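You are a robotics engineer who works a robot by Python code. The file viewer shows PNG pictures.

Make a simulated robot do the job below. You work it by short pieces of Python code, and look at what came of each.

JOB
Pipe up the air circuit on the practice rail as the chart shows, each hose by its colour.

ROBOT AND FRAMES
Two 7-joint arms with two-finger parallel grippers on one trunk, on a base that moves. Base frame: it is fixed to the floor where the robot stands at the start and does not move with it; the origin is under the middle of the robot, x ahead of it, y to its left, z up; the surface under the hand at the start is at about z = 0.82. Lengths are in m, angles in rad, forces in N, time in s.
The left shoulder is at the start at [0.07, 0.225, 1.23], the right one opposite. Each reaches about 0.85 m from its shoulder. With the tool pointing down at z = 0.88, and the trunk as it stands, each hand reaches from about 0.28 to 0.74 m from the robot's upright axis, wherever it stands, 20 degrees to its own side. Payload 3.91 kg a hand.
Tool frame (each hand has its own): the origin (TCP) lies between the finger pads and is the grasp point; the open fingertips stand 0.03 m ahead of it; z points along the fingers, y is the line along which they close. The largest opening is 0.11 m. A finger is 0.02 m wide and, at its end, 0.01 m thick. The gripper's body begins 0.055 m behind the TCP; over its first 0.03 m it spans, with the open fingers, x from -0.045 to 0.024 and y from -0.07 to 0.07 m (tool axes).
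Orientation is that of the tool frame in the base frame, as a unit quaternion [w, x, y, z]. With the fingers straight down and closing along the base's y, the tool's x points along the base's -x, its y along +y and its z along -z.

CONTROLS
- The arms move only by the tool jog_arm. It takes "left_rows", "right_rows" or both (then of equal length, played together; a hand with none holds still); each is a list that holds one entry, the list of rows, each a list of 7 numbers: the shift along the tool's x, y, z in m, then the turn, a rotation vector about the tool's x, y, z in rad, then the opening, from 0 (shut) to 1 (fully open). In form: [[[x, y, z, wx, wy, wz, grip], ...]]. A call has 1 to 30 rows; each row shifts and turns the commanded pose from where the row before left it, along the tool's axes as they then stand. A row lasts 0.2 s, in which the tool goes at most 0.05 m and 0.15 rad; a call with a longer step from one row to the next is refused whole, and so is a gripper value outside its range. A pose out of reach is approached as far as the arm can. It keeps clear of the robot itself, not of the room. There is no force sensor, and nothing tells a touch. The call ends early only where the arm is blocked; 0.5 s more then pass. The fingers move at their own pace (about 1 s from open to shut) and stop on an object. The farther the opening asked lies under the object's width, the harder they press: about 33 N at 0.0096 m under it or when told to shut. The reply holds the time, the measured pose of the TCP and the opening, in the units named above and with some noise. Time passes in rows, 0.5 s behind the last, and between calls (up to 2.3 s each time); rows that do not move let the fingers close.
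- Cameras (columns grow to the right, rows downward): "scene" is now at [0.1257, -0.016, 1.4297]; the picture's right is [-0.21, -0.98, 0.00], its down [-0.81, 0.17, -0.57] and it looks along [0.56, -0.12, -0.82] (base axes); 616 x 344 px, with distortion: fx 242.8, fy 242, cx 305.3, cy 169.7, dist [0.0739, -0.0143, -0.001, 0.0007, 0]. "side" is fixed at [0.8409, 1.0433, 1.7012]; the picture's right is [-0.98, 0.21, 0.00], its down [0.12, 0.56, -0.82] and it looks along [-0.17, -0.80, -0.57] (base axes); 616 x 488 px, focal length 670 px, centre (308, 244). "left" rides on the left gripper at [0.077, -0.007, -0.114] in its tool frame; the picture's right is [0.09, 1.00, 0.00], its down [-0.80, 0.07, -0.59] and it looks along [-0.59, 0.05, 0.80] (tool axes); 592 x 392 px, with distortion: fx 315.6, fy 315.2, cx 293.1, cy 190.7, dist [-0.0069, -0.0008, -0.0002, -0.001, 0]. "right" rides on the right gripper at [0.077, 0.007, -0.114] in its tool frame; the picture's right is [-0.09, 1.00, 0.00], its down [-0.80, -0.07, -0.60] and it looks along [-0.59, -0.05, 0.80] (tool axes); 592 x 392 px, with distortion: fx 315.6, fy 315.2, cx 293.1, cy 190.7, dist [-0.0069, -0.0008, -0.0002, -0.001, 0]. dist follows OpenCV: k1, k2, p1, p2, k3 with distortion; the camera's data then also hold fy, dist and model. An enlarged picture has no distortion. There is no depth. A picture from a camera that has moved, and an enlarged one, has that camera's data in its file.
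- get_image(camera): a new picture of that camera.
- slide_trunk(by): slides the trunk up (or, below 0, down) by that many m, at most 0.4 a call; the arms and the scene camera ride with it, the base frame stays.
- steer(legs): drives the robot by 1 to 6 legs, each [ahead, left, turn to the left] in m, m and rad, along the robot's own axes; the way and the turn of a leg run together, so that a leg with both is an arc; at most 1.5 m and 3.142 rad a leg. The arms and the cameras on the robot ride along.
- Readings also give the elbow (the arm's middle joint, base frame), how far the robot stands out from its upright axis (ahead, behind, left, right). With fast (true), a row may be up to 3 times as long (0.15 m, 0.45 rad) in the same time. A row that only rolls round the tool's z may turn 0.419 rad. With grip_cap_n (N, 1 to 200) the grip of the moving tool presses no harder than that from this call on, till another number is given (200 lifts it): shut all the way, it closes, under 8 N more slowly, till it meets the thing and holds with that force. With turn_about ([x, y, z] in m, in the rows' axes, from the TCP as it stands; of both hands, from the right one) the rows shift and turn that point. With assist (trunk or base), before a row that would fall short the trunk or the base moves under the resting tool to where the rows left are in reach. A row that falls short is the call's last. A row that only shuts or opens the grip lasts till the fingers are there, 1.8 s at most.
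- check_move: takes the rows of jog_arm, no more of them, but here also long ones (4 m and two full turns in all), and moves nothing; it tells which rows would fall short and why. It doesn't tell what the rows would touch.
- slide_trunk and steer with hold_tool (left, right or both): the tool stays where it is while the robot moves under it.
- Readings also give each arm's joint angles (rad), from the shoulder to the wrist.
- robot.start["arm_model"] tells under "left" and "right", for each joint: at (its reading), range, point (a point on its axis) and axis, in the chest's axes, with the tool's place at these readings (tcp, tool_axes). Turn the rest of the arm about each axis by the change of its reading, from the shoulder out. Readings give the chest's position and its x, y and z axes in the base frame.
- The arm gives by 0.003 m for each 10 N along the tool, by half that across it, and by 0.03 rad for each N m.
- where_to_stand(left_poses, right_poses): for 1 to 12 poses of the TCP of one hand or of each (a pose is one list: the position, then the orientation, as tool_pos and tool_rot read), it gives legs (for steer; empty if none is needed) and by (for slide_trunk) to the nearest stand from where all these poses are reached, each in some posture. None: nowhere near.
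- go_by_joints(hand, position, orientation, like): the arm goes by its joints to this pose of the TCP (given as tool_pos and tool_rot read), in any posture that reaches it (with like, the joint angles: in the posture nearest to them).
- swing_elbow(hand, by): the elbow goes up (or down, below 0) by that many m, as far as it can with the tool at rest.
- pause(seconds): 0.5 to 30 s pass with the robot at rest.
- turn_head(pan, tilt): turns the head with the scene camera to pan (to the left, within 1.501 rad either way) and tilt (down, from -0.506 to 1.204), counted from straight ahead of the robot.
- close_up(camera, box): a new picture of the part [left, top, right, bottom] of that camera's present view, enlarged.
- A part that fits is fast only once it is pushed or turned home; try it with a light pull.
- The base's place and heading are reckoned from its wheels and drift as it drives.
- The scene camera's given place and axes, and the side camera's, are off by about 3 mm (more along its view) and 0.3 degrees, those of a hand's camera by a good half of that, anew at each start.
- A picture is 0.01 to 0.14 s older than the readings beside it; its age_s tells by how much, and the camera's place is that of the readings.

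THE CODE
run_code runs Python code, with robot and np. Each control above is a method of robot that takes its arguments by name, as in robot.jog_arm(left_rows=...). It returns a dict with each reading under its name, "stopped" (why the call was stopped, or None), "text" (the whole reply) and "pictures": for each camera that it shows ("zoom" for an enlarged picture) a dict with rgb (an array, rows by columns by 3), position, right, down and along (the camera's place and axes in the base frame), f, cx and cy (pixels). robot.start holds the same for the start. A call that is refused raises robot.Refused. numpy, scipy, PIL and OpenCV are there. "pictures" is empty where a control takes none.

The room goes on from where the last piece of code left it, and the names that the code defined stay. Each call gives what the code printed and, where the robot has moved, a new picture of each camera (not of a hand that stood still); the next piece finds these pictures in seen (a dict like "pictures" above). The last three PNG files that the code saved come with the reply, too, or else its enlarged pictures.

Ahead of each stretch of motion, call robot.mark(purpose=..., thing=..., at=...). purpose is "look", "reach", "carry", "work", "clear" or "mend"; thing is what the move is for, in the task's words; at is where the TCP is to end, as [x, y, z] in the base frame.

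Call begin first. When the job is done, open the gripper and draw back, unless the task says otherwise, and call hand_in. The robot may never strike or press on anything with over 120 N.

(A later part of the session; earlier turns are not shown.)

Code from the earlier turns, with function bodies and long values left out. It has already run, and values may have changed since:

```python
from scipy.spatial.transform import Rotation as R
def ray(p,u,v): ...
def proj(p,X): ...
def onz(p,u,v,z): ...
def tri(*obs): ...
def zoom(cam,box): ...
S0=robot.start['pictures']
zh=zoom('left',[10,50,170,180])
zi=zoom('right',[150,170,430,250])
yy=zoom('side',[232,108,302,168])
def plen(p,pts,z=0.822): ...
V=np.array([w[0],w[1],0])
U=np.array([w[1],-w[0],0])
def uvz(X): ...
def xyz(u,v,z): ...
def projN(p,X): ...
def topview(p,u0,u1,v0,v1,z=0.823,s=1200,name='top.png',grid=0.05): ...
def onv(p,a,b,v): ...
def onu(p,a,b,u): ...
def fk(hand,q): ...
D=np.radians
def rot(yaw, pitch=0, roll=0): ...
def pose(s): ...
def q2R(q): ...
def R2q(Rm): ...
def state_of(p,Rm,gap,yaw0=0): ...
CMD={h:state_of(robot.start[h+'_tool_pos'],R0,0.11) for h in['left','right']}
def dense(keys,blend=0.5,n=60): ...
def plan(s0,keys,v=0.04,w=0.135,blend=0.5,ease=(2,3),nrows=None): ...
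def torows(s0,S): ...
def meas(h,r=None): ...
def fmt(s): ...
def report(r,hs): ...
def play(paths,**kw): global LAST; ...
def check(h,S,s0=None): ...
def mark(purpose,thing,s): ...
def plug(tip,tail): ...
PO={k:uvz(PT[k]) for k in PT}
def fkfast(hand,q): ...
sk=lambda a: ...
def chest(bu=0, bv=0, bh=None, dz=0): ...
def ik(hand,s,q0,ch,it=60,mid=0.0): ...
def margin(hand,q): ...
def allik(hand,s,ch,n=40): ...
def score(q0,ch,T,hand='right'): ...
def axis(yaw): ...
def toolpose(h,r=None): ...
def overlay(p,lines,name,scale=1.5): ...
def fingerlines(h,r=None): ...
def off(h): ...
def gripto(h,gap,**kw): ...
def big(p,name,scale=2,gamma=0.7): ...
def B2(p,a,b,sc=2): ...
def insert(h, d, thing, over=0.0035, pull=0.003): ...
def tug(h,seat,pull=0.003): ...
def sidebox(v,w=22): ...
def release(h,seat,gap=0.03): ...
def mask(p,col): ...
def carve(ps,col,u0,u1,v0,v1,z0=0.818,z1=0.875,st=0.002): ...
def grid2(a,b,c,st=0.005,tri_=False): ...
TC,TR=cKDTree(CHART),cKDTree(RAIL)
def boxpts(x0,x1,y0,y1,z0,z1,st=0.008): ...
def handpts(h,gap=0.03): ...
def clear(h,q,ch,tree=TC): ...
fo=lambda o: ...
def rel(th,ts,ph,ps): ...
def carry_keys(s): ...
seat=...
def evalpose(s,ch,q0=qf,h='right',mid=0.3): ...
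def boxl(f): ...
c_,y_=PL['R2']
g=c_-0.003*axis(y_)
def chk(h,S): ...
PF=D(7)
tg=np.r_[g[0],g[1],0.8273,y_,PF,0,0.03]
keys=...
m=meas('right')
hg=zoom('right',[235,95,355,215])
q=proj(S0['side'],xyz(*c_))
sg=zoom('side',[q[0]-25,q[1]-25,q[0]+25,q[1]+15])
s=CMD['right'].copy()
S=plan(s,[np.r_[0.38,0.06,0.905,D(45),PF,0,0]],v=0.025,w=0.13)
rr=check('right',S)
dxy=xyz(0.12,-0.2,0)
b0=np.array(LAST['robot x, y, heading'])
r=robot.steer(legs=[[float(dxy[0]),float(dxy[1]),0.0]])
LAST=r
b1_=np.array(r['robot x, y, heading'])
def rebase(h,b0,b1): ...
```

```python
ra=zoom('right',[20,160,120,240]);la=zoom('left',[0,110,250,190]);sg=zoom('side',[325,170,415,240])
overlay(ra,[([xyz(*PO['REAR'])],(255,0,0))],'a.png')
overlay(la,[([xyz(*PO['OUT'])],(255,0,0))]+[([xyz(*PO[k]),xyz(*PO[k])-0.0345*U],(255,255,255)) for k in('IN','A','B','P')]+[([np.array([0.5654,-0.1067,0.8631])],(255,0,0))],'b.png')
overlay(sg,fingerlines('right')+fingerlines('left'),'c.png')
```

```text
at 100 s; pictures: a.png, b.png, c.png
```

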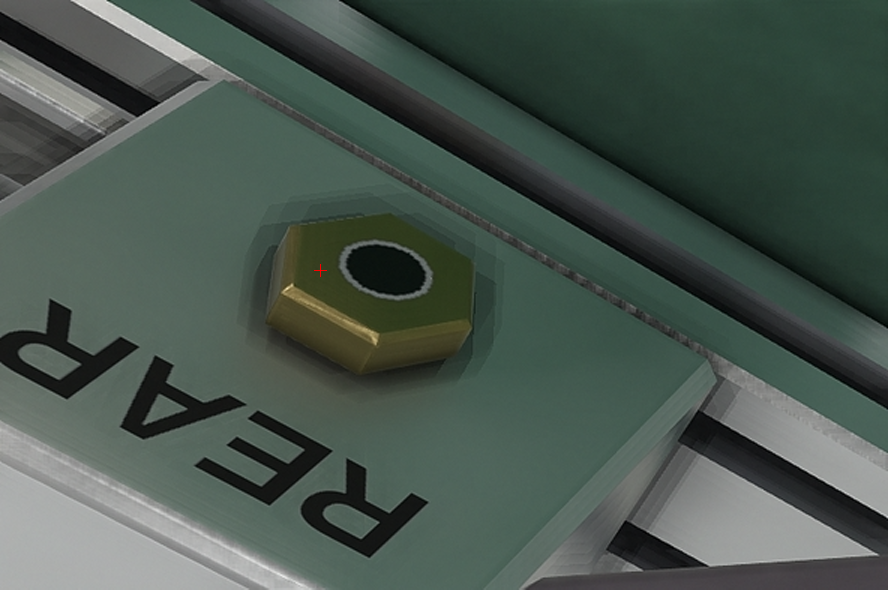

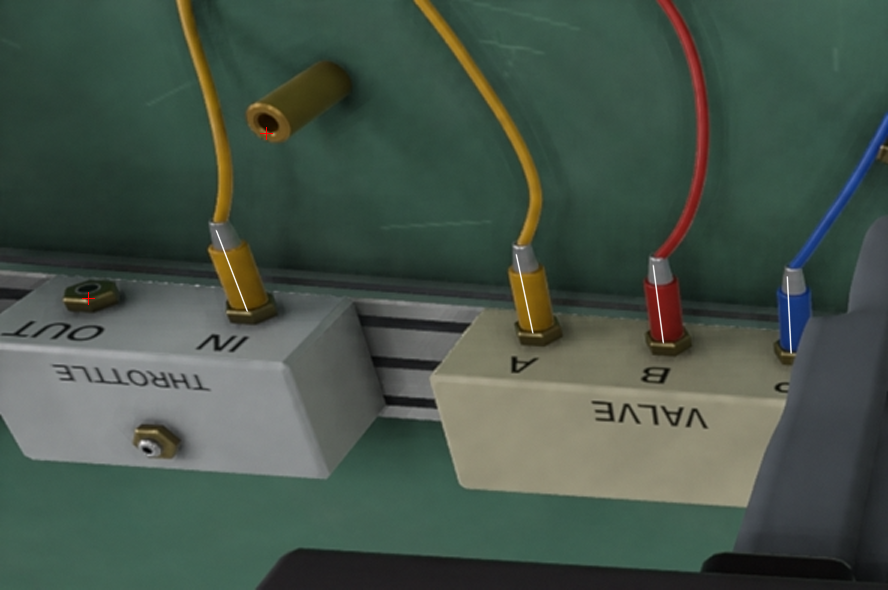

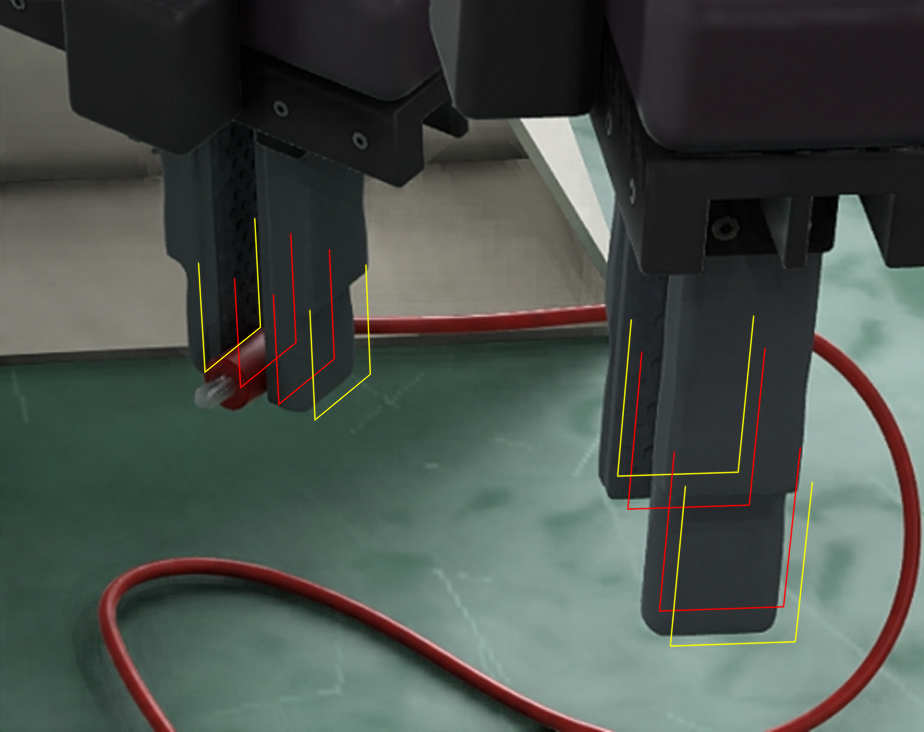

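```python
print('REAR by right cam',uvz(onz(*B2(ra,386,270,1.5),0.8596))-PO['REAR'])
print('OUT by left cam',uvz(onz(*B2(la,89,289,1.5),0.8596))-PO['OUT'],'before',uvz(onz(zh,188.5,197,0.8596))-PO['OUT'])
print('standoff',uvz(onz(*B2(la,268,122,1.5),0.8631))-uvz([0.5654,-0.1067,0.8631]))
print('right cam earlier, REAR',uvz(onz(zi,275,174,0.8596))-PO['REAR'])
print('side px per mm',sg['f']*1.5/np.dot(np.array(LAST['right_tool_pos'])-sg['position'],sg['along'])/1000)
m=meas('right');CMD['right'][:4]=m[:4];CMD['right'][2]=0.905
OFF=np.array([-0.003,0.002,0])   # world place -> reckoned place
CH2=(np.array(LAST['chest position'])+[0.0035,0,0]-xyz(*OFF),R.from_matrix(np.array(LAST['chest axes']).T).as_matrix())
def W2(s):s=np.array(s,float);s[:3]+=OFF;return s
s0=CMD['right'].copy();s0[:3]-=OFF
keysF=[np.r_[0.59,-0.175,0.90,D(5),PF+D(4),0,0],np.r_[0.620,-0.23,0.886,0,PF+D(8),0,0],np.r_[0.620,-0.35,0.880,0,PF+D(8),0,0],np.r_[0.618,-0.3935,0.868,0,PF+D(3),0,0],np.r_[0.617,-0.3935,0.8605,0,PF,0,0]]
S=plan(s0,keysF,v=0.02,w=0.12);q=np.array(LAST['right_joint angles'])
for s in S:
    q,e,W=ik('right',s,q,CH2,mid=0.0,it=30);p,Rm=pose(s)
    tip=uvz(xyz(*s[:3])+rot(s[3],s[4]-PF)@np.array([-0.025,0,0]))
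    print(s[:3],'%.3f'%e,fo(clear('right',q,CH2)),'rail %.3f'%min(clear('right',q,CH2,TR).values()),'tip',np.round(tip,3))
print(q)
SF=np.array([W2(s) for s in S]);print(chk('right',np.vstack([SF,SF[-1]+np.r_[0.026,0,0,0,0,0,0]])))
```

```text
REAR by right cam [-0.0038  0.0048 -0.0004]
OUT by left cam [-0.0044  0.0023  0.    ] before [ 0.0002 -0.0001  0.    ]
standoff [-0.0042  0.0018  0.    ]
right cam earlier, REAR [ 0.0014 -0.0001 -0.0004]
side px per mm 4.576510165569714
[ 0.5062 -0.1425  0.9047] 0.000 fing 0.119 body 0.082 cam 0.095 wrist 0.104 fore 0.114 upper 0.155 rail 0.119 tip [ 0.525 -0.126  0.905]
[ 0.5161 -0.1463  0.9042] 0.000 fing 0.117 body 0.078 cam 0.093 wrist 0.100 fore 0.110 upper 0.153 rail 0.113 tip [ 0.536 -0.131  0.904]
[ 0.5309 -0.1521  0.9033] 0.000 fing 0.115 body 0.074 cam 0.089 wrist 0.094 fore 0.105 upper 0.150 rail 0.104 tip [ 0.552 -0.139  0.903]
[ 0.5457 -0.1578  0.9025] 0.000 fing 0.115 body 0.072 cam 0.087 wrist 0.089 fore 0.101 upper 0.146 rail 0.091 tip [ 0.568 -0.147  0.902]
[ 0.5609 -0.1644  0.9014] 0.000 fing 0.111 body 0.072 cam 0.085 wrist 0.085 fore 0.098 upper 0.143 rail 0.079 tip [ 0.585 -0.157  0.9  ]
[ 0.5768 -0.1734  0.8997] 0.000 fing 0.103 body 0.074 cam 0.082 wrist 0.083 fore 0.095 upper 0.139 rail 0.065 tip [ 0.601 -0.168  0.898]
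[ 0.5915 -0.1851  0.8972] 0.000 fing 0.094 body 0.079 cam 0.076 wrist 0.082 fore 0.093 upper 0.136 rail 0.053 tip [ 0.616 -0.182  0.895]
[ 0.6033 -0.1996  0.8937] 0.000 fing 0.083 body 0.087 cam 0.065 wrist 0.082 fore 0.092 upper 0.133 rail 0.042 tip [ 0.628 -0.198  0.891]
[ 0.6111 -0.2167  0.89  ] 0.000 fing 0.073 body 0.095 cam 0.050 wrist 0.081 fore 0.091 upper 0.132 rail 0.034 tip [ 0.636 -0.216  0.887]
[ 0.6158 -0.2354  0.8873] 0.000 fing 0.066 body 0.094 cam 0.035 wrist 0.080 fore 0.092 upper 0.132 rail 0.029 tip [ 0.641 -0.235  0.884]
[ 0.6184 -0.2546  0.8854] 0.000 fing 0.064 body 0.086 cam 0.023 wrist 0.078 fore 0.092 upper 0.132 rail 0.026 tip [ 0.643 -0.255  0.882]
[ 0.6197 -0.2741  0.8839] 0.000 fing 0.063 body 0.081 cam 0.021 wrist 0.078 fore 0.092 upper 0.134 rail 0.024 tip [ 0.644 -0.274  0.88 ]
[ 0.62   -0.2936  0.8828] 0.000 fing 0.062 body 0.080 cam 0.022 wrist 0.078 fore 0.091 upper 0.136 rail 0.024 tip [ 0.645 -0.294  0.879]
[ 0.62   -0.3132  0.8816] 0.000 fing 0.052 body 0.079 cam 0.022 wrist 0.078 fore 0.090 upper 0.138 rail 0.023 tip [ 0.645 -0.313  0.878]
[ 0.6198 -0.3327  0.88  ] 0.000 fing 0.048 body 0.078 cam 0.022 wrist 0.076 fore 0.089 upper 0.141 rail 0.023 tip [ 0.645 -0.333  0.877]
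[ 0.6196 -0.3521  0.8778] 0.000 fing 0.048 body 0.076 cam 0.021 wrist 0.073 fore 0.086 upper 0.143 rail 0.023 tip [ 0.644 -0.352  0.875]
[ 0.619  -0.3713  0.8741] 0.000 fing 0.045 body 0.073 cam 0.019 wrist 0.067 fore 0.081 upper 0.146 rail 0.023 tip [ 0.644 -0.371  0.872]
[ 0.6183 -0.3853  0.8697] 0.000 fing 0.043 body 0.068 cam 0.017 wrist 0.060 fore 0.075 upper 0.149 rail 0.024 tip [ 0.643 -0.385  0.868]
[ 0.6176 -0.3934  0.8647] 0.000 fing 0.042 body 0.063 cam 0.015 wrist 0.052 fore 0.068 upper 0.150 rail 0.025 tip [ 0.643 -0.393  0.864]
[ 0.617  -0.3935  0.8605] 0.000 fing 0.039 body 0.059 cam 0.014 wrist 0.045 fore 0.062 upper 0.150 rail 0.026 tip [ 0.642 -0.394  0.86 ]
[ 1.6013  0.779  -2.0847  1.5615 -1.1514  0.1237  2.4879]
every row is in reach
at 100 s; pictures: scene, side
```

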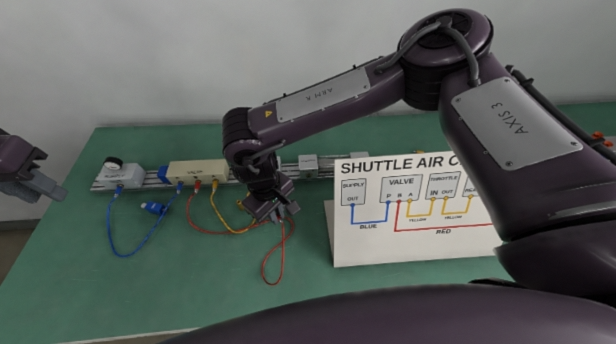

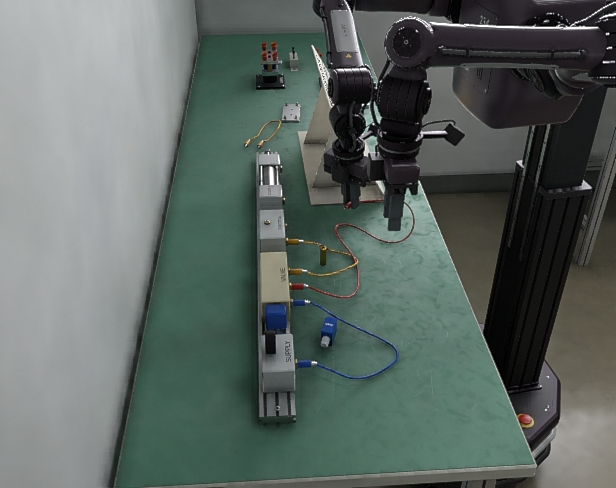

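```python
OFF=np.array([-0.0042,0.0035,0])
S=plan(CMD['right'],[W2(k) for k in keysF],v=0.02,w=0.12)
mark('carry','red hose to cylinder FRONT',W2(np.r_[0.637,-0.3935,0.86,0,PF,0,0]))
r=play({'right':S})
h1=zoom('right',[250,160,340,230]);s1=zoom('side',sidebox(-0.3935,18));big(h1,'a.png');big(s1,'b.png')
sg=zoom('side',[240,60,400,250]);big(sg,'c.png',1.5,0.8)
```

```text
right cmd [u 0.6128 v -0.3900 z 0.8605 yaw 0.0 pitch 7.0 roll 0.0 gap 0.0000] 
   meas [u 0.6121 v -0.3873 z 0.8592 yaw 0.1 pitch 7.2 roll -0.3 gap 0.0107] q [1.581, 0.764, -2.066, 1.552, -1.159, 0.11, 2.491] elbow [ 0.4705 -0.5709  1.2821]
t 104.3 stopped None chest [0.0918, -0.2092, 1.2892]
at 104 s; pictures: scene, right, side, a.png, b.png, c.png
```

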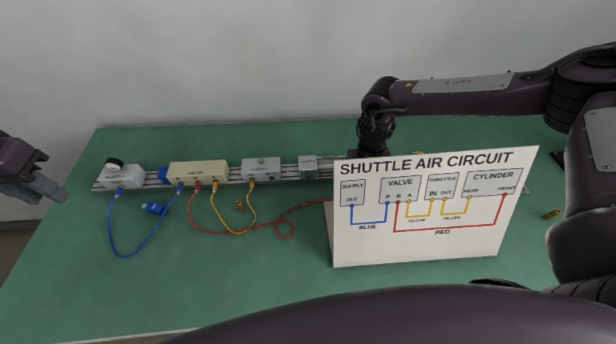

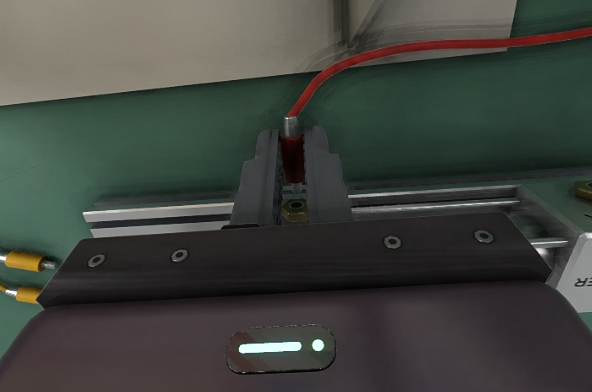

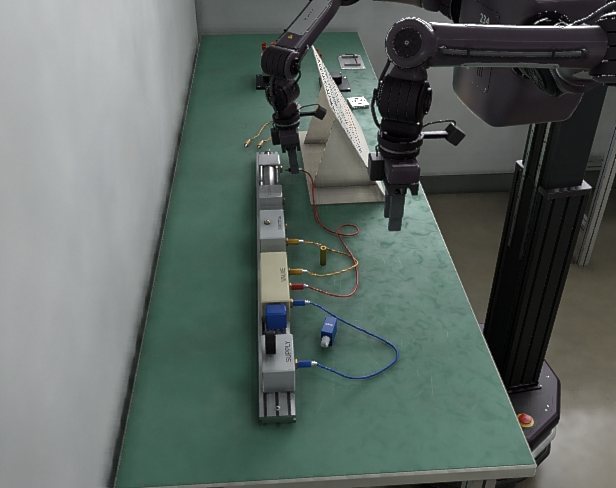

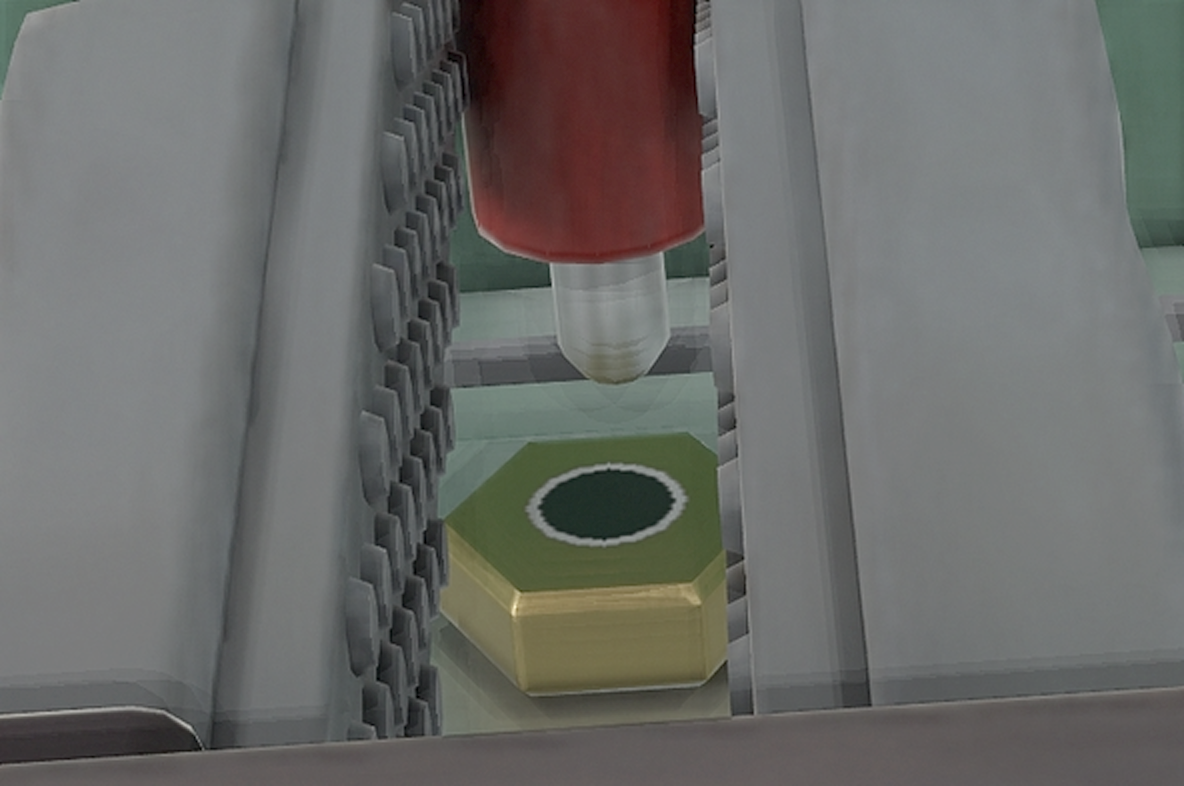

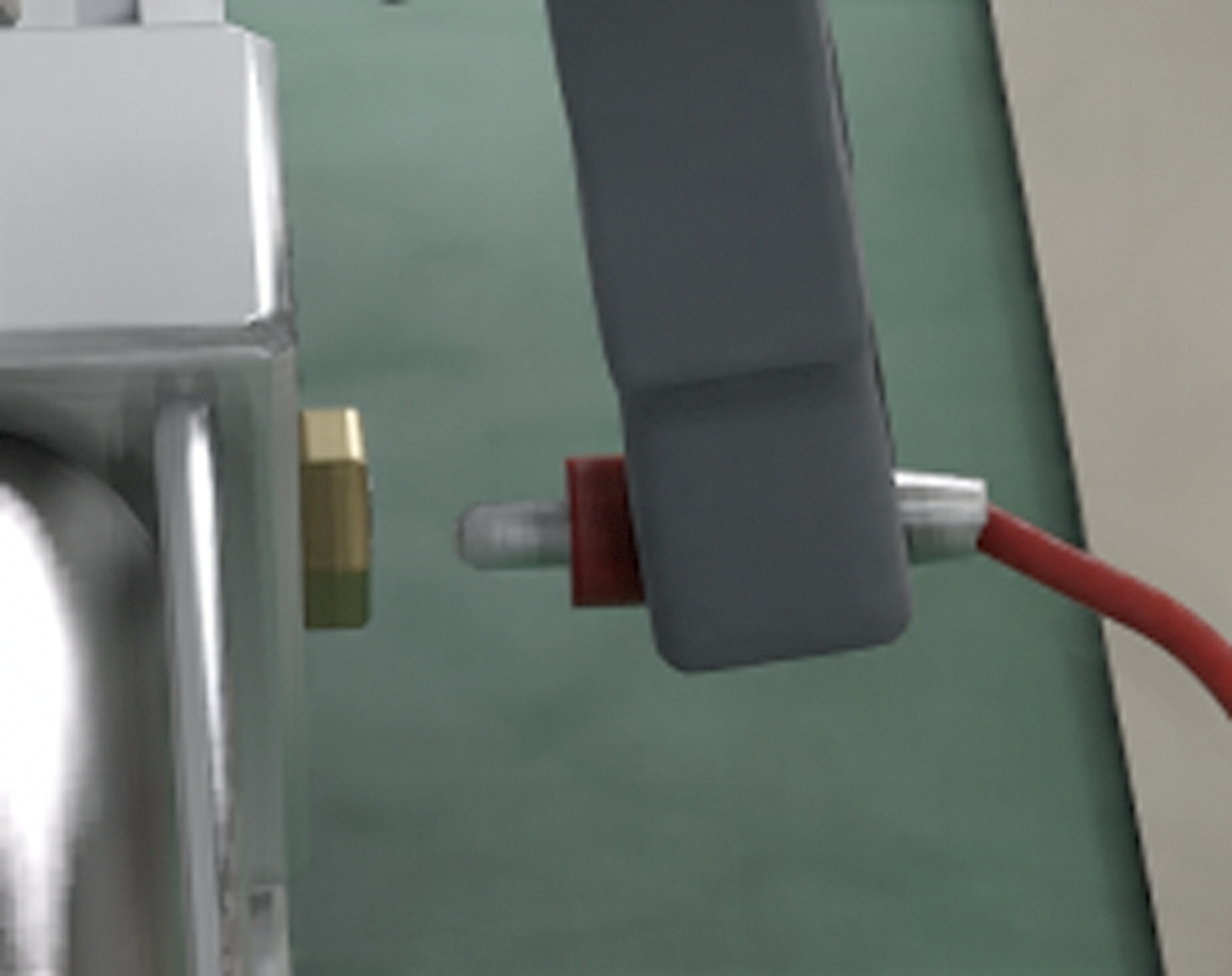

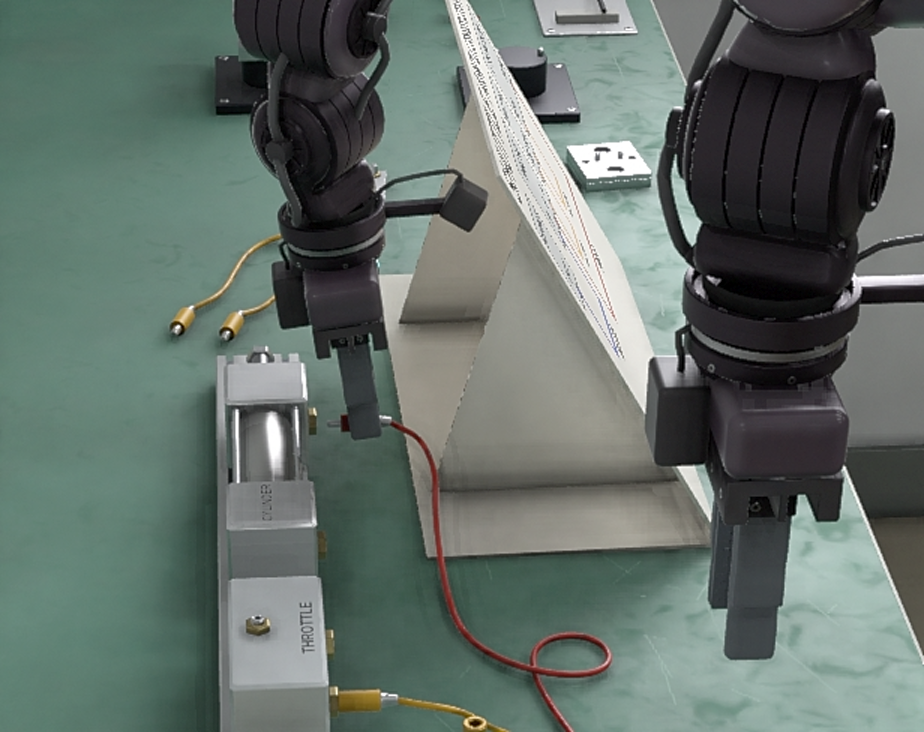

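```python
def toworld(p):
    p=dict(p);p['position']=np.array(p['position'])-xyz(*OFF);return p
ry=toworld(zoom('right',[0,235,90,315]));big(ry,'c.png',1)
h1=toworld(h1)
d=rel((612,328),(491,536),(607,505),(372,519))
if np.abs(d[1:]).max()<0.003:
    seat=insert('right',d,'red hose into cylinder FRONT',over=0.0075)
    s1=zoom('side',sidebox(-0.3935,18));big(s1,'a.png',1)
    h2=zoom('right',[250,140,340,210]);big(h2,'b.png',1)
```

```text
tip [ 0.6398 -0.3909  0.8583] [0.0005 0.0005] port [ 0.6492 -0.3919  0.8596] [0.0003 0.0003] port-tip [ 9.4291 -1.0081  1.2734]
right cmd [u 0.6364 v -0.3910 z 0.8618 yaw 0.0 pitch 7.0 roll 0.0 gap 0.0000] 
   meas [u 0.6299 v -0.3904 z 0.8615 yaw 0.3 pitch 8.0 roll -0.4 gap 0.0107] q [1.573, 0.714, -2.063, 1.445, -1.176, 0.164, 2.44] elbow [ 0.4777 -0.5591  1.2802]
t 106.3 stopped None chest [0.089, -0.2089, 1.2888]
at 106 s; pictures: scene, right, side, c.png, a.png, b.png
```

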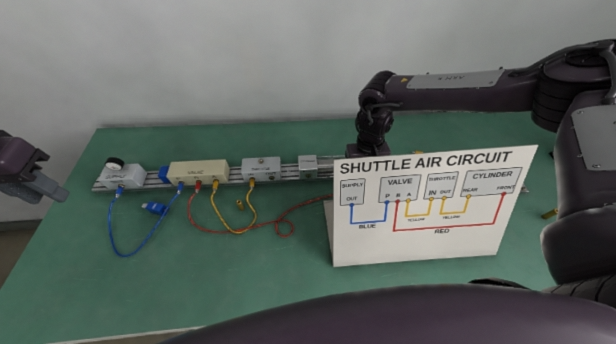

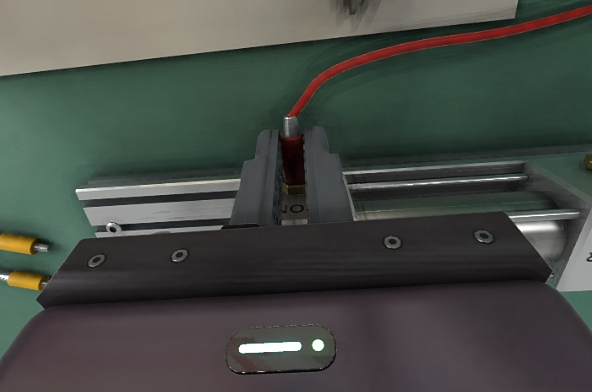

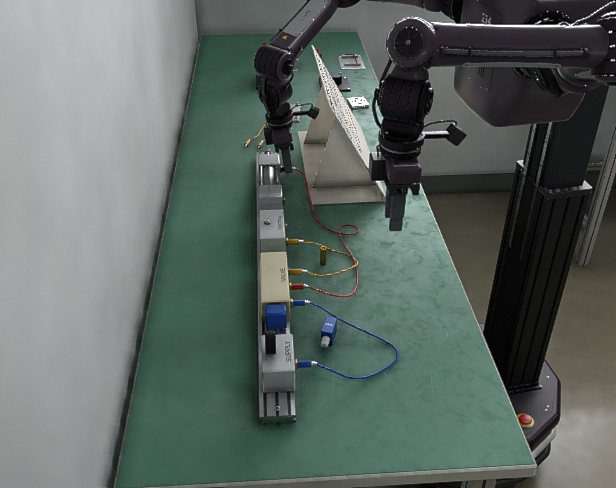

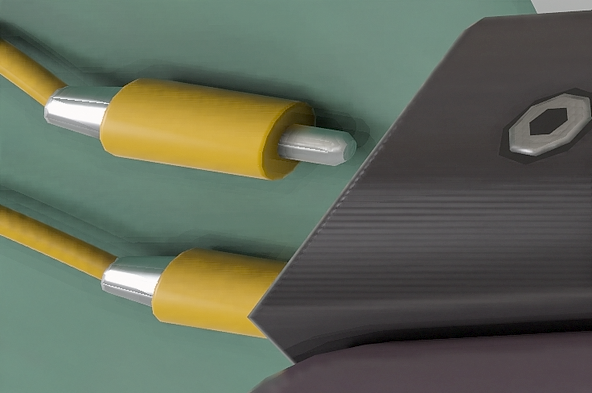

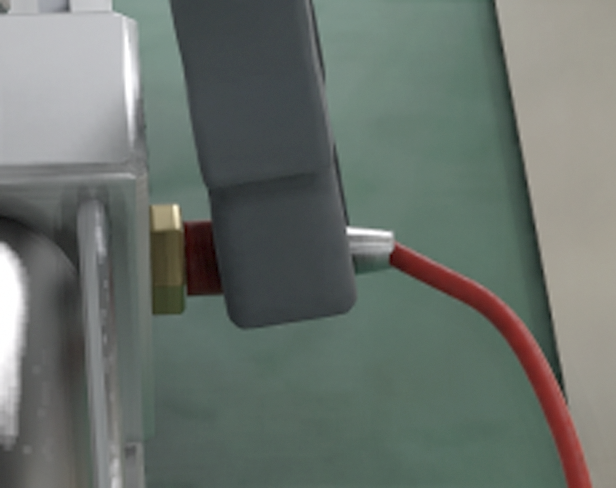

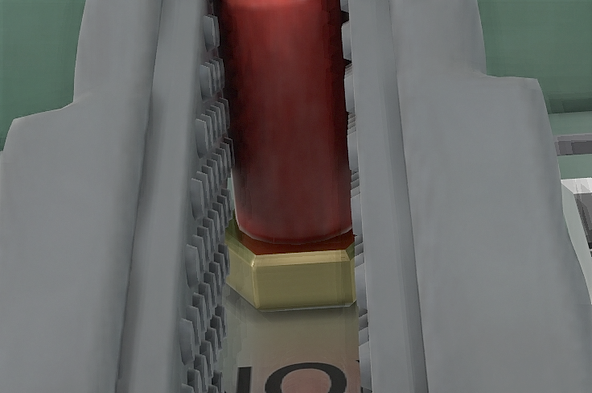

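```python
tug('right',seat,0.0035)
s2=zoom('side',sidebox(-0.3935,18));big(s2,'a.png',1)
for nm,a,b in[('near tip',(yy,237,324),(ry,354,147)),('near tail',(yy,273,270),(ry,50,105)),('far tail',(yy,170,260),(ry,105,274))]:
    X,e=tri(a,b);print(nm,uvz(X),e,uvz(onz(*a,0.826)),uvz(onz(*b,0.826)))
print('far tip',uvz(onz(yy,131,312,0.826)))
sc=toworld(zoom('scene',[180,165,350,300]));topview(sc,0.28,0.68,-0.32,0.14,z=0.823,s=1800,name='b.png')
```

```text
right cmd [u 0.6254 v -0.3910 z 0.8618 yaw 0.0 pitch 7.0 roll 0.0 gap 0.0000] 
   meas [u 0.6292 v -0.3895 z 0.8603 yaw 0.1 pitch 6.6 roll -0.3 gap 0.0107] q [1.576, 0.745, -2.054, 1.496, -1.166, 0.124, 2.461] elbow [ 0.4719 -0.5671  1.2808]
t 107.2 stopped None chest [0.0941, -0.2108, 1.2888]
near tip [ 0.7108 -0.5823  0.8275] [0.0003 0.0003] [ 0.711  -0.5858  0.826 ] [ 0.7117 -0.5834  0.826 ]
near tail [ 0.6979 -0.6245  0.8279] [0.0005 0.0005] [ 0.6977 -0.6273  0.826 ] [ 0.6999 -0.6279  0.826 ]
far tail [ 0.7346 -0.6365  0.8272] [0.0005 0.0005] [ 0.7345 -0.638   0.826 ] [ 0.7364 -0.6391  0.826 ]
far tip [ 0.7483 -0.5978  0.826 ]
at 107 s; pictures: scene, side, a.png, b.png
```

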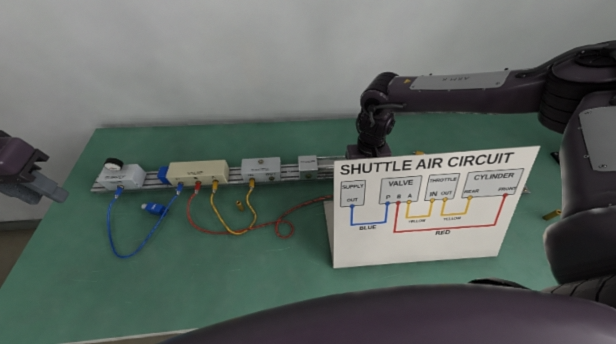

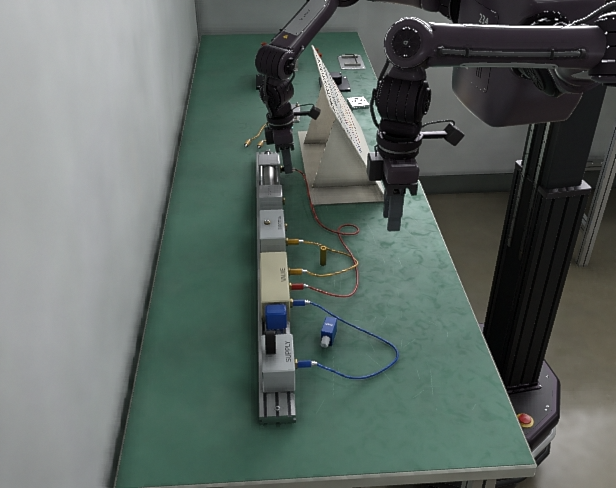

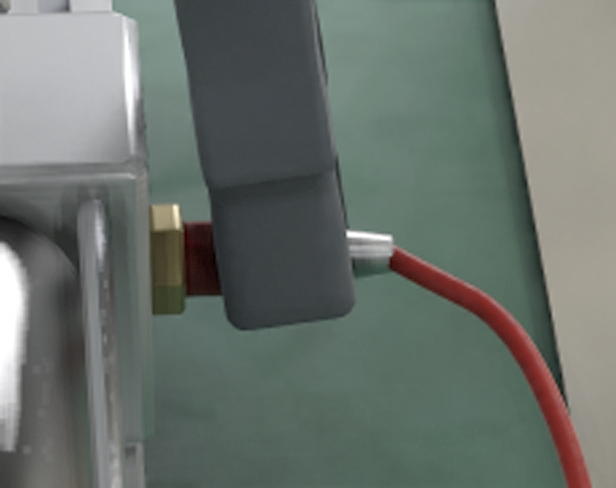

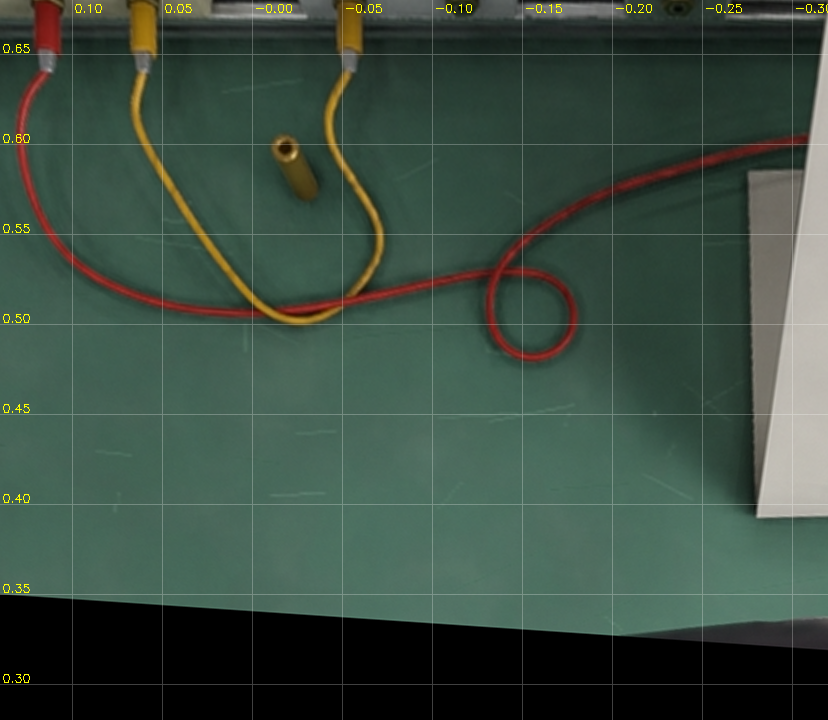

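```python
CH2=(np.array([0.0925+0.0035,-0.2095,1.287])-xyz(*OFF),R.from_matrix(np.array(LAST['chest axes']).T).as_matrix())
qh=np.array([2.2,0.3,-2.0,1.9,-1.1,0.5,1.9])
for pos in[(.74,-.63,1.17),(.72,-.45,1.24),(.66,-.2,1.24),(.52,-.12,1.21),(.45,-.09,1.17),(.48,-.12,1.08)]:
    print(pos)
    for yaw in(20,45,72,100):
        row=[]
        for pit in(-6,-25,-45,-65):
            q,e,W=ik('right',np.r_[pos,D(yaw),D(pit),0,0.012],qh,CH2,mid=0.3,it=50)
            row.append('%5.2f'%(margin('right',q) if e<1e-3 else -e)+'(J2 %.1f)'%q[1])
        print('   yaw',yaw,' '.join(row))
```

```text
(0.74, -0.63, 1.17)
   yaw 20  0.00(J2 0.8)  0.10(J2 1.2)  0.35(J2 1.6)  0.48(J2 1.9)
   yaw 45 -0.01(J2 0.8)  0.08(J2 1.1)  0.26(J2 1.4)  0.50(J2 1.6)
   yaw 72 -0.02(J2 0.8) -0.01(J2 0.8) -0.01(J2 1.0)  0.13(J2 1.1)
   yaw 100 -0.03(J2 0.7) -0.06(J2 0.8) -0.09(J2 0.9) -0.03(J2 1.0)
(0.72, -0.45, 1.24)
   yaw 20  0.03(J2 0.6)  0.14(J2 1.0)  0.28(J2 1.4)  0.32(J2 1.7)
   yaw 45  0.03(J2 0.6)  0.15(J2 1.0)  0.34(J2 1.4)  0.59(J2 1.7)
   yaw 72  0.01(J2 0.5)  0.13(J2 0.9)  0.28(J2 1.2)  0.54(J2 1.4)
   yaw 100 -0.01(J2 0.5) -0.01(J2 0.6) -0.02(J2 0.8)  0.08(J2 0.9)
(0.66, -0.2, 1.24)
   yaw 20  0.26(J2 0.2)  0.28(J2 0.5)  0.18(J2 0.7)  0.14(J2 0.8)
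   yaw 45  0.30(J2 0.2)  0.37(J2 0.6)  0.44(J2 0.9)  0.23(J2 1.2)
   yaw 72  0.30(J2 0.2)  0.42(J2 0.6)  0.62(J2 0.9)  0.47(J2 1.2)
   yaw 100  0.26(J2 0.2)  0.43(J2 0.5)  0.61(J2 0.8)  0.72(J2 1.0)
(0.52, -0.12, 1.21)
   yaw 20  0.03(J2 0.2) -0.03(J2 0.3) -0.07(J2 0.5)  0.02(J2 0.2)
   yaw 45  0.34(J2 0.2)  0.26(J2 0.5)  0.12(J2 0.6) -0.02(J2 0.7)
   yaw 72  0.40(J2 0.2)  0.43(J2 0.6)  0.20(J2 0.9)  0.05(J2 1.1)
   yaw 100  0.42(J2 0.2)  0.54(J2 0.6)  0.41(J2 0.9)  0.34(J2 1.1)
(0.45, -0.09, 1.17)
   yaw 20 -0.04(J2 0.1) -0.08(J2 0.2) -0.12(J2 0.4) -0.01(J2 0.3)
   yaw 45  0.16(J2 0.1)  0.02(J2 0.3) -0.02(J2 0.4) -0.04(J2 0.4)
   yaw 72  0.43(J2 0.2)  0.27(J2 0.4)  0.05(J2 0.7) -0.02(J2 0.7)
   yaw 100  0.47(J2 0.2)  0.37(J2 0.5)  0.22(J2 0.8)  0.16(J2 1.0)
(0.48, -0.12, 1.08)
   yaw 20 -0.03(J2 0.2) -0.07(J2 0.4)  0.08(J2 0.2)  0.07(J2 0.4)
   yaw 45  0.22(J2 0.2)  0.12(J2 0.4)  0.02(J2 0.5) -0.02(J2 0.2)
   yaw 72  0.46(J2 0.2)  0.23(J2 0.5)  0.07(J2 0.9)  0.02(J2 0.9)
   yaw 100  0.49(J2 0.2)  0.35(J2 0.6)  0.26(J2 0.9)  0.28(J2 1.1)
at 107 s; pictures: none, as the robot has not moved
```

```python
c_=np.array([0.742,-0.617,0.826]);y_=D(72);PIT=D(-4)
g=c_-0.002*axis(y_)
sw=seat.copy();sw[:3]-=OFF;sw[6]=0.028
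keys=[sw+np.r_[0.0,0,0.056,0,D(5),0,0],np.r_[0.70,-0.47,0.935,D(25),D(6),0,0.03],np.r_[g[0],g[1],0.91,y_,PIT,0,0.03],np.r_[g[0],g[1],0.856,y_,PIT,0,0.03]]
S=plan(sw,keys,v=0.025,w=0.13,blend=[0,0.3,0.5,0.5,0]);q=np.array(LAST['right_joint angles']);mins={}
for s in list(S)+[np.r_[g[0],g[1],0.827,y_,PIT,0,0.03]]:
    q,e,W=ik('right',s,q,CH2,mid=0.05,it=30);o=clear('right',q,CH2);o['rail']=min(clear('right',q,CH2,TR).values());o['err']=-e
    for k,v in o.items():mins[k]=min(mins.get(k,9),v)
print(fo(mins),q)
SW=np.array([W2(s) for s in S]);t=chk('right',np.vstack([SW,W2(np.r_[g[0],g[1],0.827,y_,PIT,0,0.03])]));print(len(S),t)
if 'every row' in t and min(mins[k] for k in('cam','fore','wrist'))>0.015 and mins['rail']>0.005:
    mark('clear','red hose',W2(keys[0]))
    release('right',seat,0.028)
    mark('reach','second yellow hose, first plug',W2(np.r_[g[0],g[1],0.827,y_,PIT,0,0.03]))
    r=play({'right':SW})
    print(fo(clear('right',np.array(r['right_joint angles']),CH2)))
    hg=zoom('right',[220,50,380,170]);big(hg,'a.png',1.5)
```

```text
fing 0.055 body 0.078 cam 0.012 wrist 0.063 fore 0.054 upper 0.108 rail 0.011 err -0.000 [ 1.3942  0.7483 -2.1329  0.6391 -0.9758  0.5011  0.5284]
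17 every row is in reach
at 107 s; pictures: scene, side
```

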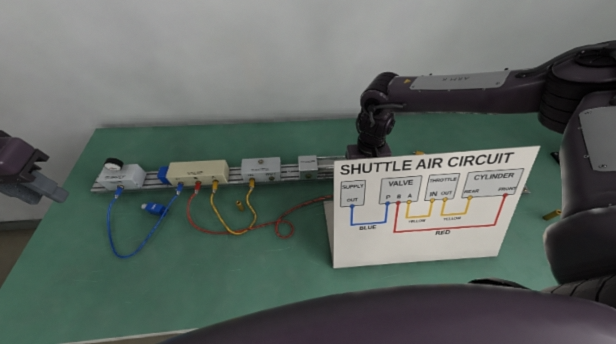

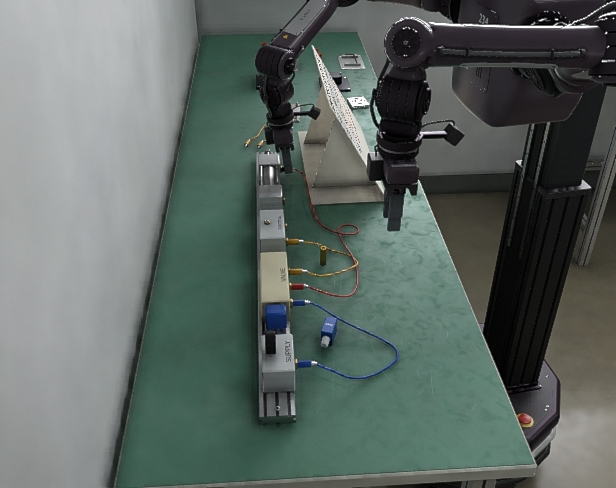

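```python
keys=[sw+np.r_[0.002,0,0.052,0,D(11),0,0],np.r_[0.70,-0.47,0.93,D(22),D(10),0,0.03],np.r_[g[0],g[1],0.91,y_,PIT,0,0.03],np.r_[g[0],g[1],0.856,y_,PIT,0,0.03]]
S=plan(sw,keys,v=0.022,w=0.12,blend=[0,0.3,0.5,0.5,0]);q=np.array(LAST['right_joint angles']);mins={}
for s in list(S)+[np.r_[g[0],g[1],0.827,y_,PIT,0,0.03]]:
    q,e,W=ik('right',s,q,CH2,mid=0.05,it=30);o=clear('right',q,CH2);o['rail']=min(clear('right',q,CH2,TR).values());o['err']=-e
    for k,v in o.items():mins[k]=min(mins.get(k,9),v)
print(fo(mins),q)
SW=np.array([W2(s) for s in S]);t=chk('right',np.vstack([SW,W2(np.r_[g[0],g[1],0.827,y_,PIT,0,0.03])]));print(len(S),t)
if 'every row' in t and min(mins[k] for k in('cam','fore','wrist'))>0.018 and mins['rail']>0.005:
    mark('clear','red hose',W2(keys[0]))
    release('right',seat,0.028)
    mark('reach','second yellow hose, first plug',W2(np.r_[g[0],g[1],0.827,y_,PIT,0,0.03]))
    r=play({'right':SW})
    print(fo(clear('right',np.array(r['right_joint angles']),CH2)))
    hg=zoom('right',[220,50,380,170]);big(hg,'a.png',1.5)
```

```text
fing 0.055 body 0.079 cam 0.025 wrist 0.066 fore 0.054 upper 0.108 rail 0.010 err -0.000 [ 1.3925  0.7482 -2.1282  0.6371 -0.9787  0.499   0.5251]
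19 every row is in reach
right cmd [u 0.6279 v -0.3910 z 0.8618 yaw 0.0 pitch 7.0 roll 0.0 gap 0.0280] 
   meas [u 0.6268 v -0.3899 z 0.8604 yaw 0.2 pitch 7.2 roll -0.1 gap 0.0277] q [1.574, 0.742, -2.056, 1.489, -1.168, 0.133, 2.459] elbow [ 0.4759 -0.564   1.2817]
t 108.0 stopped None chest [0.0927, -0.2096, 1.2886]
right cmd [u 0.7372 v -0.6154 z 0.8560 yaw 72.0 pitch -4.0 roll 0.0 gap 0.0300] 
   meas [u 0.7368 v -0.6127 z 0.8534 yaw 72.2 pitch -3.9 roll 0.2 gap 0.0301] q [1.511, 0.81, -2.194, 0.784, -0.995, 0.478, 0.576] elbow [ 0.4584 -0.5852  1.2619]
t 112.8 stopped None chest [0.0926, -0.2106, 1.286]
fing 0.124 body 0.113 cam 0.150 wrist 0.128 fore 0.077 upper 0.135
at 113 s; pictures: scene, right, side, a.png
```

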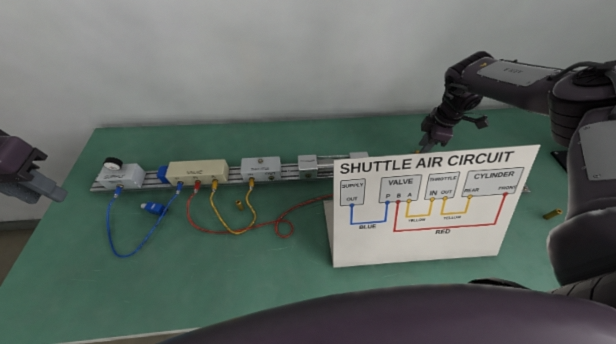

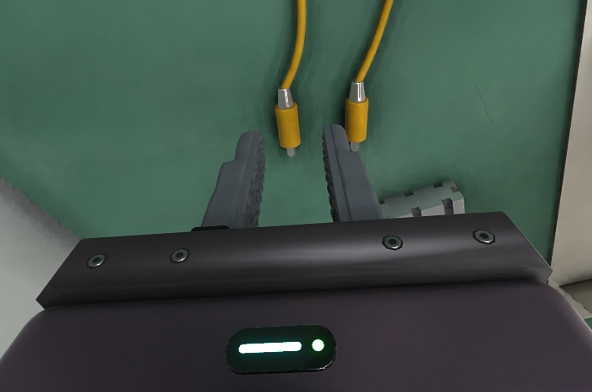

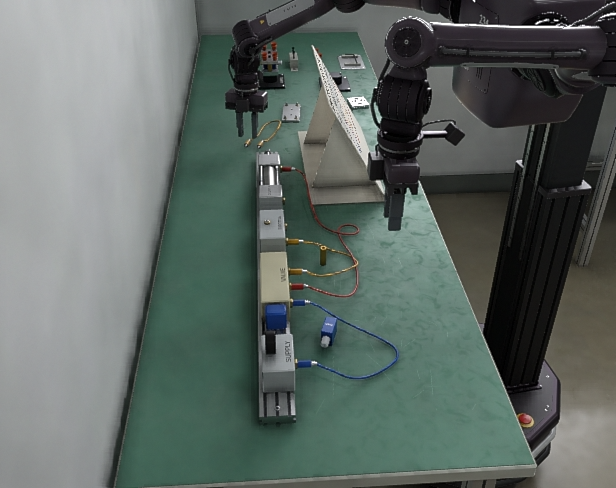

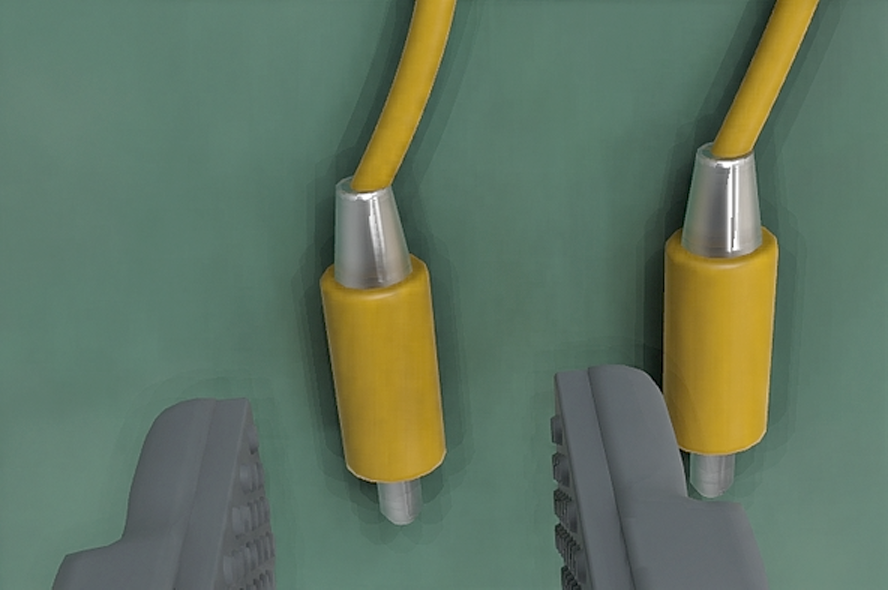

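```python
tl=onz(*B2(hg,364,189,1.5),0.826);tb=onz(*B2(hg,400,503,1.5),0.826);print(uvz(tl),uvz(tb),np.linalg.norm(tb-tl))
dirv=(tb-tl)/np.linalg.norm(tb-tl);cc=uvz(tl+dirv*0.0225);yy_=np.arctan2(dirv@V,dirv@U);print('centre',cc,np.degrees(yy_),'meas',fmt(meas('right')))
o=off('right')
tg=np.r_[(cc-0.002*axis(yy_))[:2]-o[:2]*0.7,0.8285,yy_,PIT,0,0.03];print(fmt(tg))
s0=tg.copy();s0[:3]-=OFF;s0[6]=0
keysL=[np.r_[0.742,-0.635,0.93,D(66),D(-15),0,0],np.r_[0.745,-0.63,1.13,D(42),D(-42),0,0],np.r_[0.74,-0.56,1.28,D(40),D(-50),0,0],np.r_[0.72,-0.36,1.295,D(45),D(-48),0,0],np.r_[0.655,-0.17,1.295,D(58),D(-40),0,0],np.r_[0.45,-0.085,1.28,D(75),D(-25),0,0],np.r_[0.44,-0.08,1.21,D(75),D(-22),0,0]]
S=plan(s0,keysL,v=0.035,w=0.12,ease=(3,5));q=np.array(LAST['right_joint angles'])
for s in S[::3]:
    q,e,W=ik('right',s,q,CH2,mid=0.1,it=40);print(s[:3],'%.3f'%e,'m %.2f'%margin('right',q),np.round(q,2),'%.3f'%min(clear('right',q,CH2).values()))
SW=np.array([W2(s) for s in S]);print(len(S),chk('right',np.vstack([tg,SW[1::2],SW[-1:]])))
```

```text
[ 0.731  -0.6343  0.826 ] [ 0.7432 -0.5961  0.826 ] 0.04006519975808554
centre [ 0.7378 -0.6129  0.826 ] 72.29060801814227 meas [u 0.7368 v -0.6127 z 0.8534 yaw 72.2 pitch -3.9 roll 0.2 gap 0.0301]
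[u 0.7375 v -0.6166 z 0.8285 yaw 72.3 pitch -4.0 roll 0.0 gap 0.0300]
[ 0.7417 -0.6214  0.837 ] 0.000 m 0.42 [ 1.43  0.77 -2.15  0.67 -0.98  0.52  0.53] 0.061
[ 0.7421 -0.6311  0.9138] 0.000 m 0.38 [ 1.59  0.96 -2.07  0.82 -1.08  0.54  0.52] 0.105
[ 0.7433 -0.6328  1.0187] 0.000 m 0.30 [ 1.8   1.2  -1.97  1.03 -1.17  0.55  0.67] 0.094
[ 0.744  -0.6218  1.1242] 0.000 m 0.27 [ 1.98  1.41 -1.83  1.26 -1.2   0.49  0.91] 0.104
[ 0.7418 -0.5854  1.2225] 0.000 m 0.21 [ 2.13  1.46 -1.73  1.42 -1.26  0.44  1.12] 0.165
[ 0.7342 -0.5023  1.2805] 0.000 m 0.22 [ 2.21  1.41 -1.68  1.61 -1.24  0.39  1.38] 0.214
[ 0.7219 -0.4001  1.2913] 0.000 m 0.30 [ 2.23  1.29 -1.69  1.78 -1.17  0.34  1.64] 0.228
[ 0.6984 -0.299   1.2948] 0.000 m 0.35 [ 2.25  1.09 -1.7   1.86 -1.12  0.33  1.84] 0.235
[ 0.6558 -0.2045  1.2941] 0.000 m 0.38 [ 2.28  0.87 -1.7   1.88 -1.09  0.37  1.99] 0.230
[ 0.5757 -0.1383  1.2892] 0.000 m 0.38 [ 2.35  0.68 -1.67  1.96 -1.08  0.47  2.14] 0.233
[ 0.4803 -0.0975  1.2753] 0.000 m 0.40 [ 2.42  0.52 -1.6   2.05 -1.07  0.58  2.3 ] 0.247
[ 0.4424 -0.0812  1.2271] 0.000 m 0.39 [ 2.39  0.41 -1.61  2.12 -1.02  0.53  2.4 ] 0.238
36 every row is in reach
at 113 s; pictures: scene, side
```

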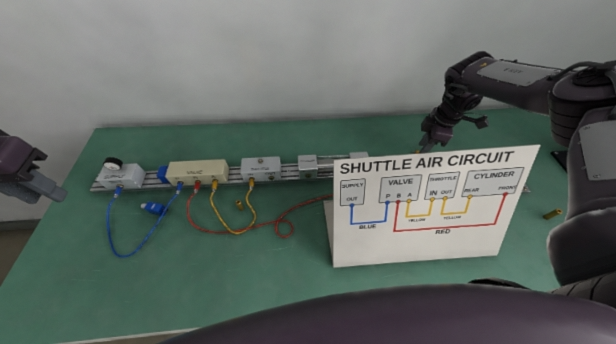

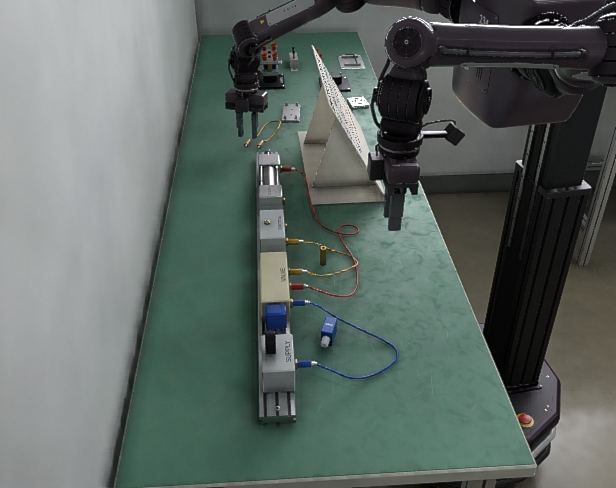

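```python
r=play({'right':plan(CMD['right'],[tg],v=0.014,ease=(1,2))})
r=gripto('right',0)
hg=zoom('right',[235,95,355,215]);big(hg,'a.png',1)
if 0.009<r['right_finger_gap']<0.015:
    keys1=[keysL[0],keysL[1],np.r_[0.742,-0.585,1.26,D(40),D(-50),0,0],np.r_[0.735,-0.52,1.285,D(41),D(-50),0,0]]
    S=plan(CMD['right'],[W2(k) for k in keys1],v=0.032,w=0.12,ease=(2,4))
    mark('carry','second yellow hose to cylinder REAR',W2(np.r_[0.637,-0.234,0.86,0,PIT,0,0]))
    r=play({'right':S})
    sg=zoom('side',[180,0,380,190]);big(sg,'b.png',1.5,0.9)
```

```text
right cmd [u 0.7375 v -0.6166 z 0.8285 yaw 72.3 pitch -4.0 roll 0.0 gap 0.0300] 
   meas [u 0.7354 v -0.6166 z 0.8271 yaw 72.7 pitch -3.9 roll 0.4 gap 0.0301] q [1.431, 0.761, -2.194, 0.695, -0.944, 0.515, 0.567] elbow [ 0.4653 -0.5727  1.2425]
t 114.0 stopped None chest [0.0927, -0.2106, 1.286]
right cmd [u 0.7375 v -0.6166 z 0.8285 yaw 72.3 pitch -4.0 roll 0.0 gap 0.0000] 
   meas [u 0.7352 v -0.6156 z 0.8276 yaw 72.4 pitch -3.9 roll 0.4 gap 0.0108] q [1.433, 0.763, -2.196, 0.695, -0.948, 0.517, 0.567] elbow [ 0.4628 -0.5714  1.2459]
t 114.7 stopped None chest [0.0926, -0.2106, 1.286]
right cmd [u 0.7308 v -0.5165 z 1.2850 yaw 41.0 pitch -50.0 roll 0.0 gap 0.0000] 
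   meas [u 0.7304 v -0.5152 z 1.2843 yaw 41.0 pitch -50.0 roll 0.3 gap 0.0107] q [2.093, 1.417, -1.527, 1.574, -1.285, 0.389, 1.342] elbow [ 0.3137 -0.6913  1.321 ]
t 118.9 stopped None chest [0.0916, -0.2114, 1.2866]
at 120 s; pictures: scene, right, side, a.png, b.png
```

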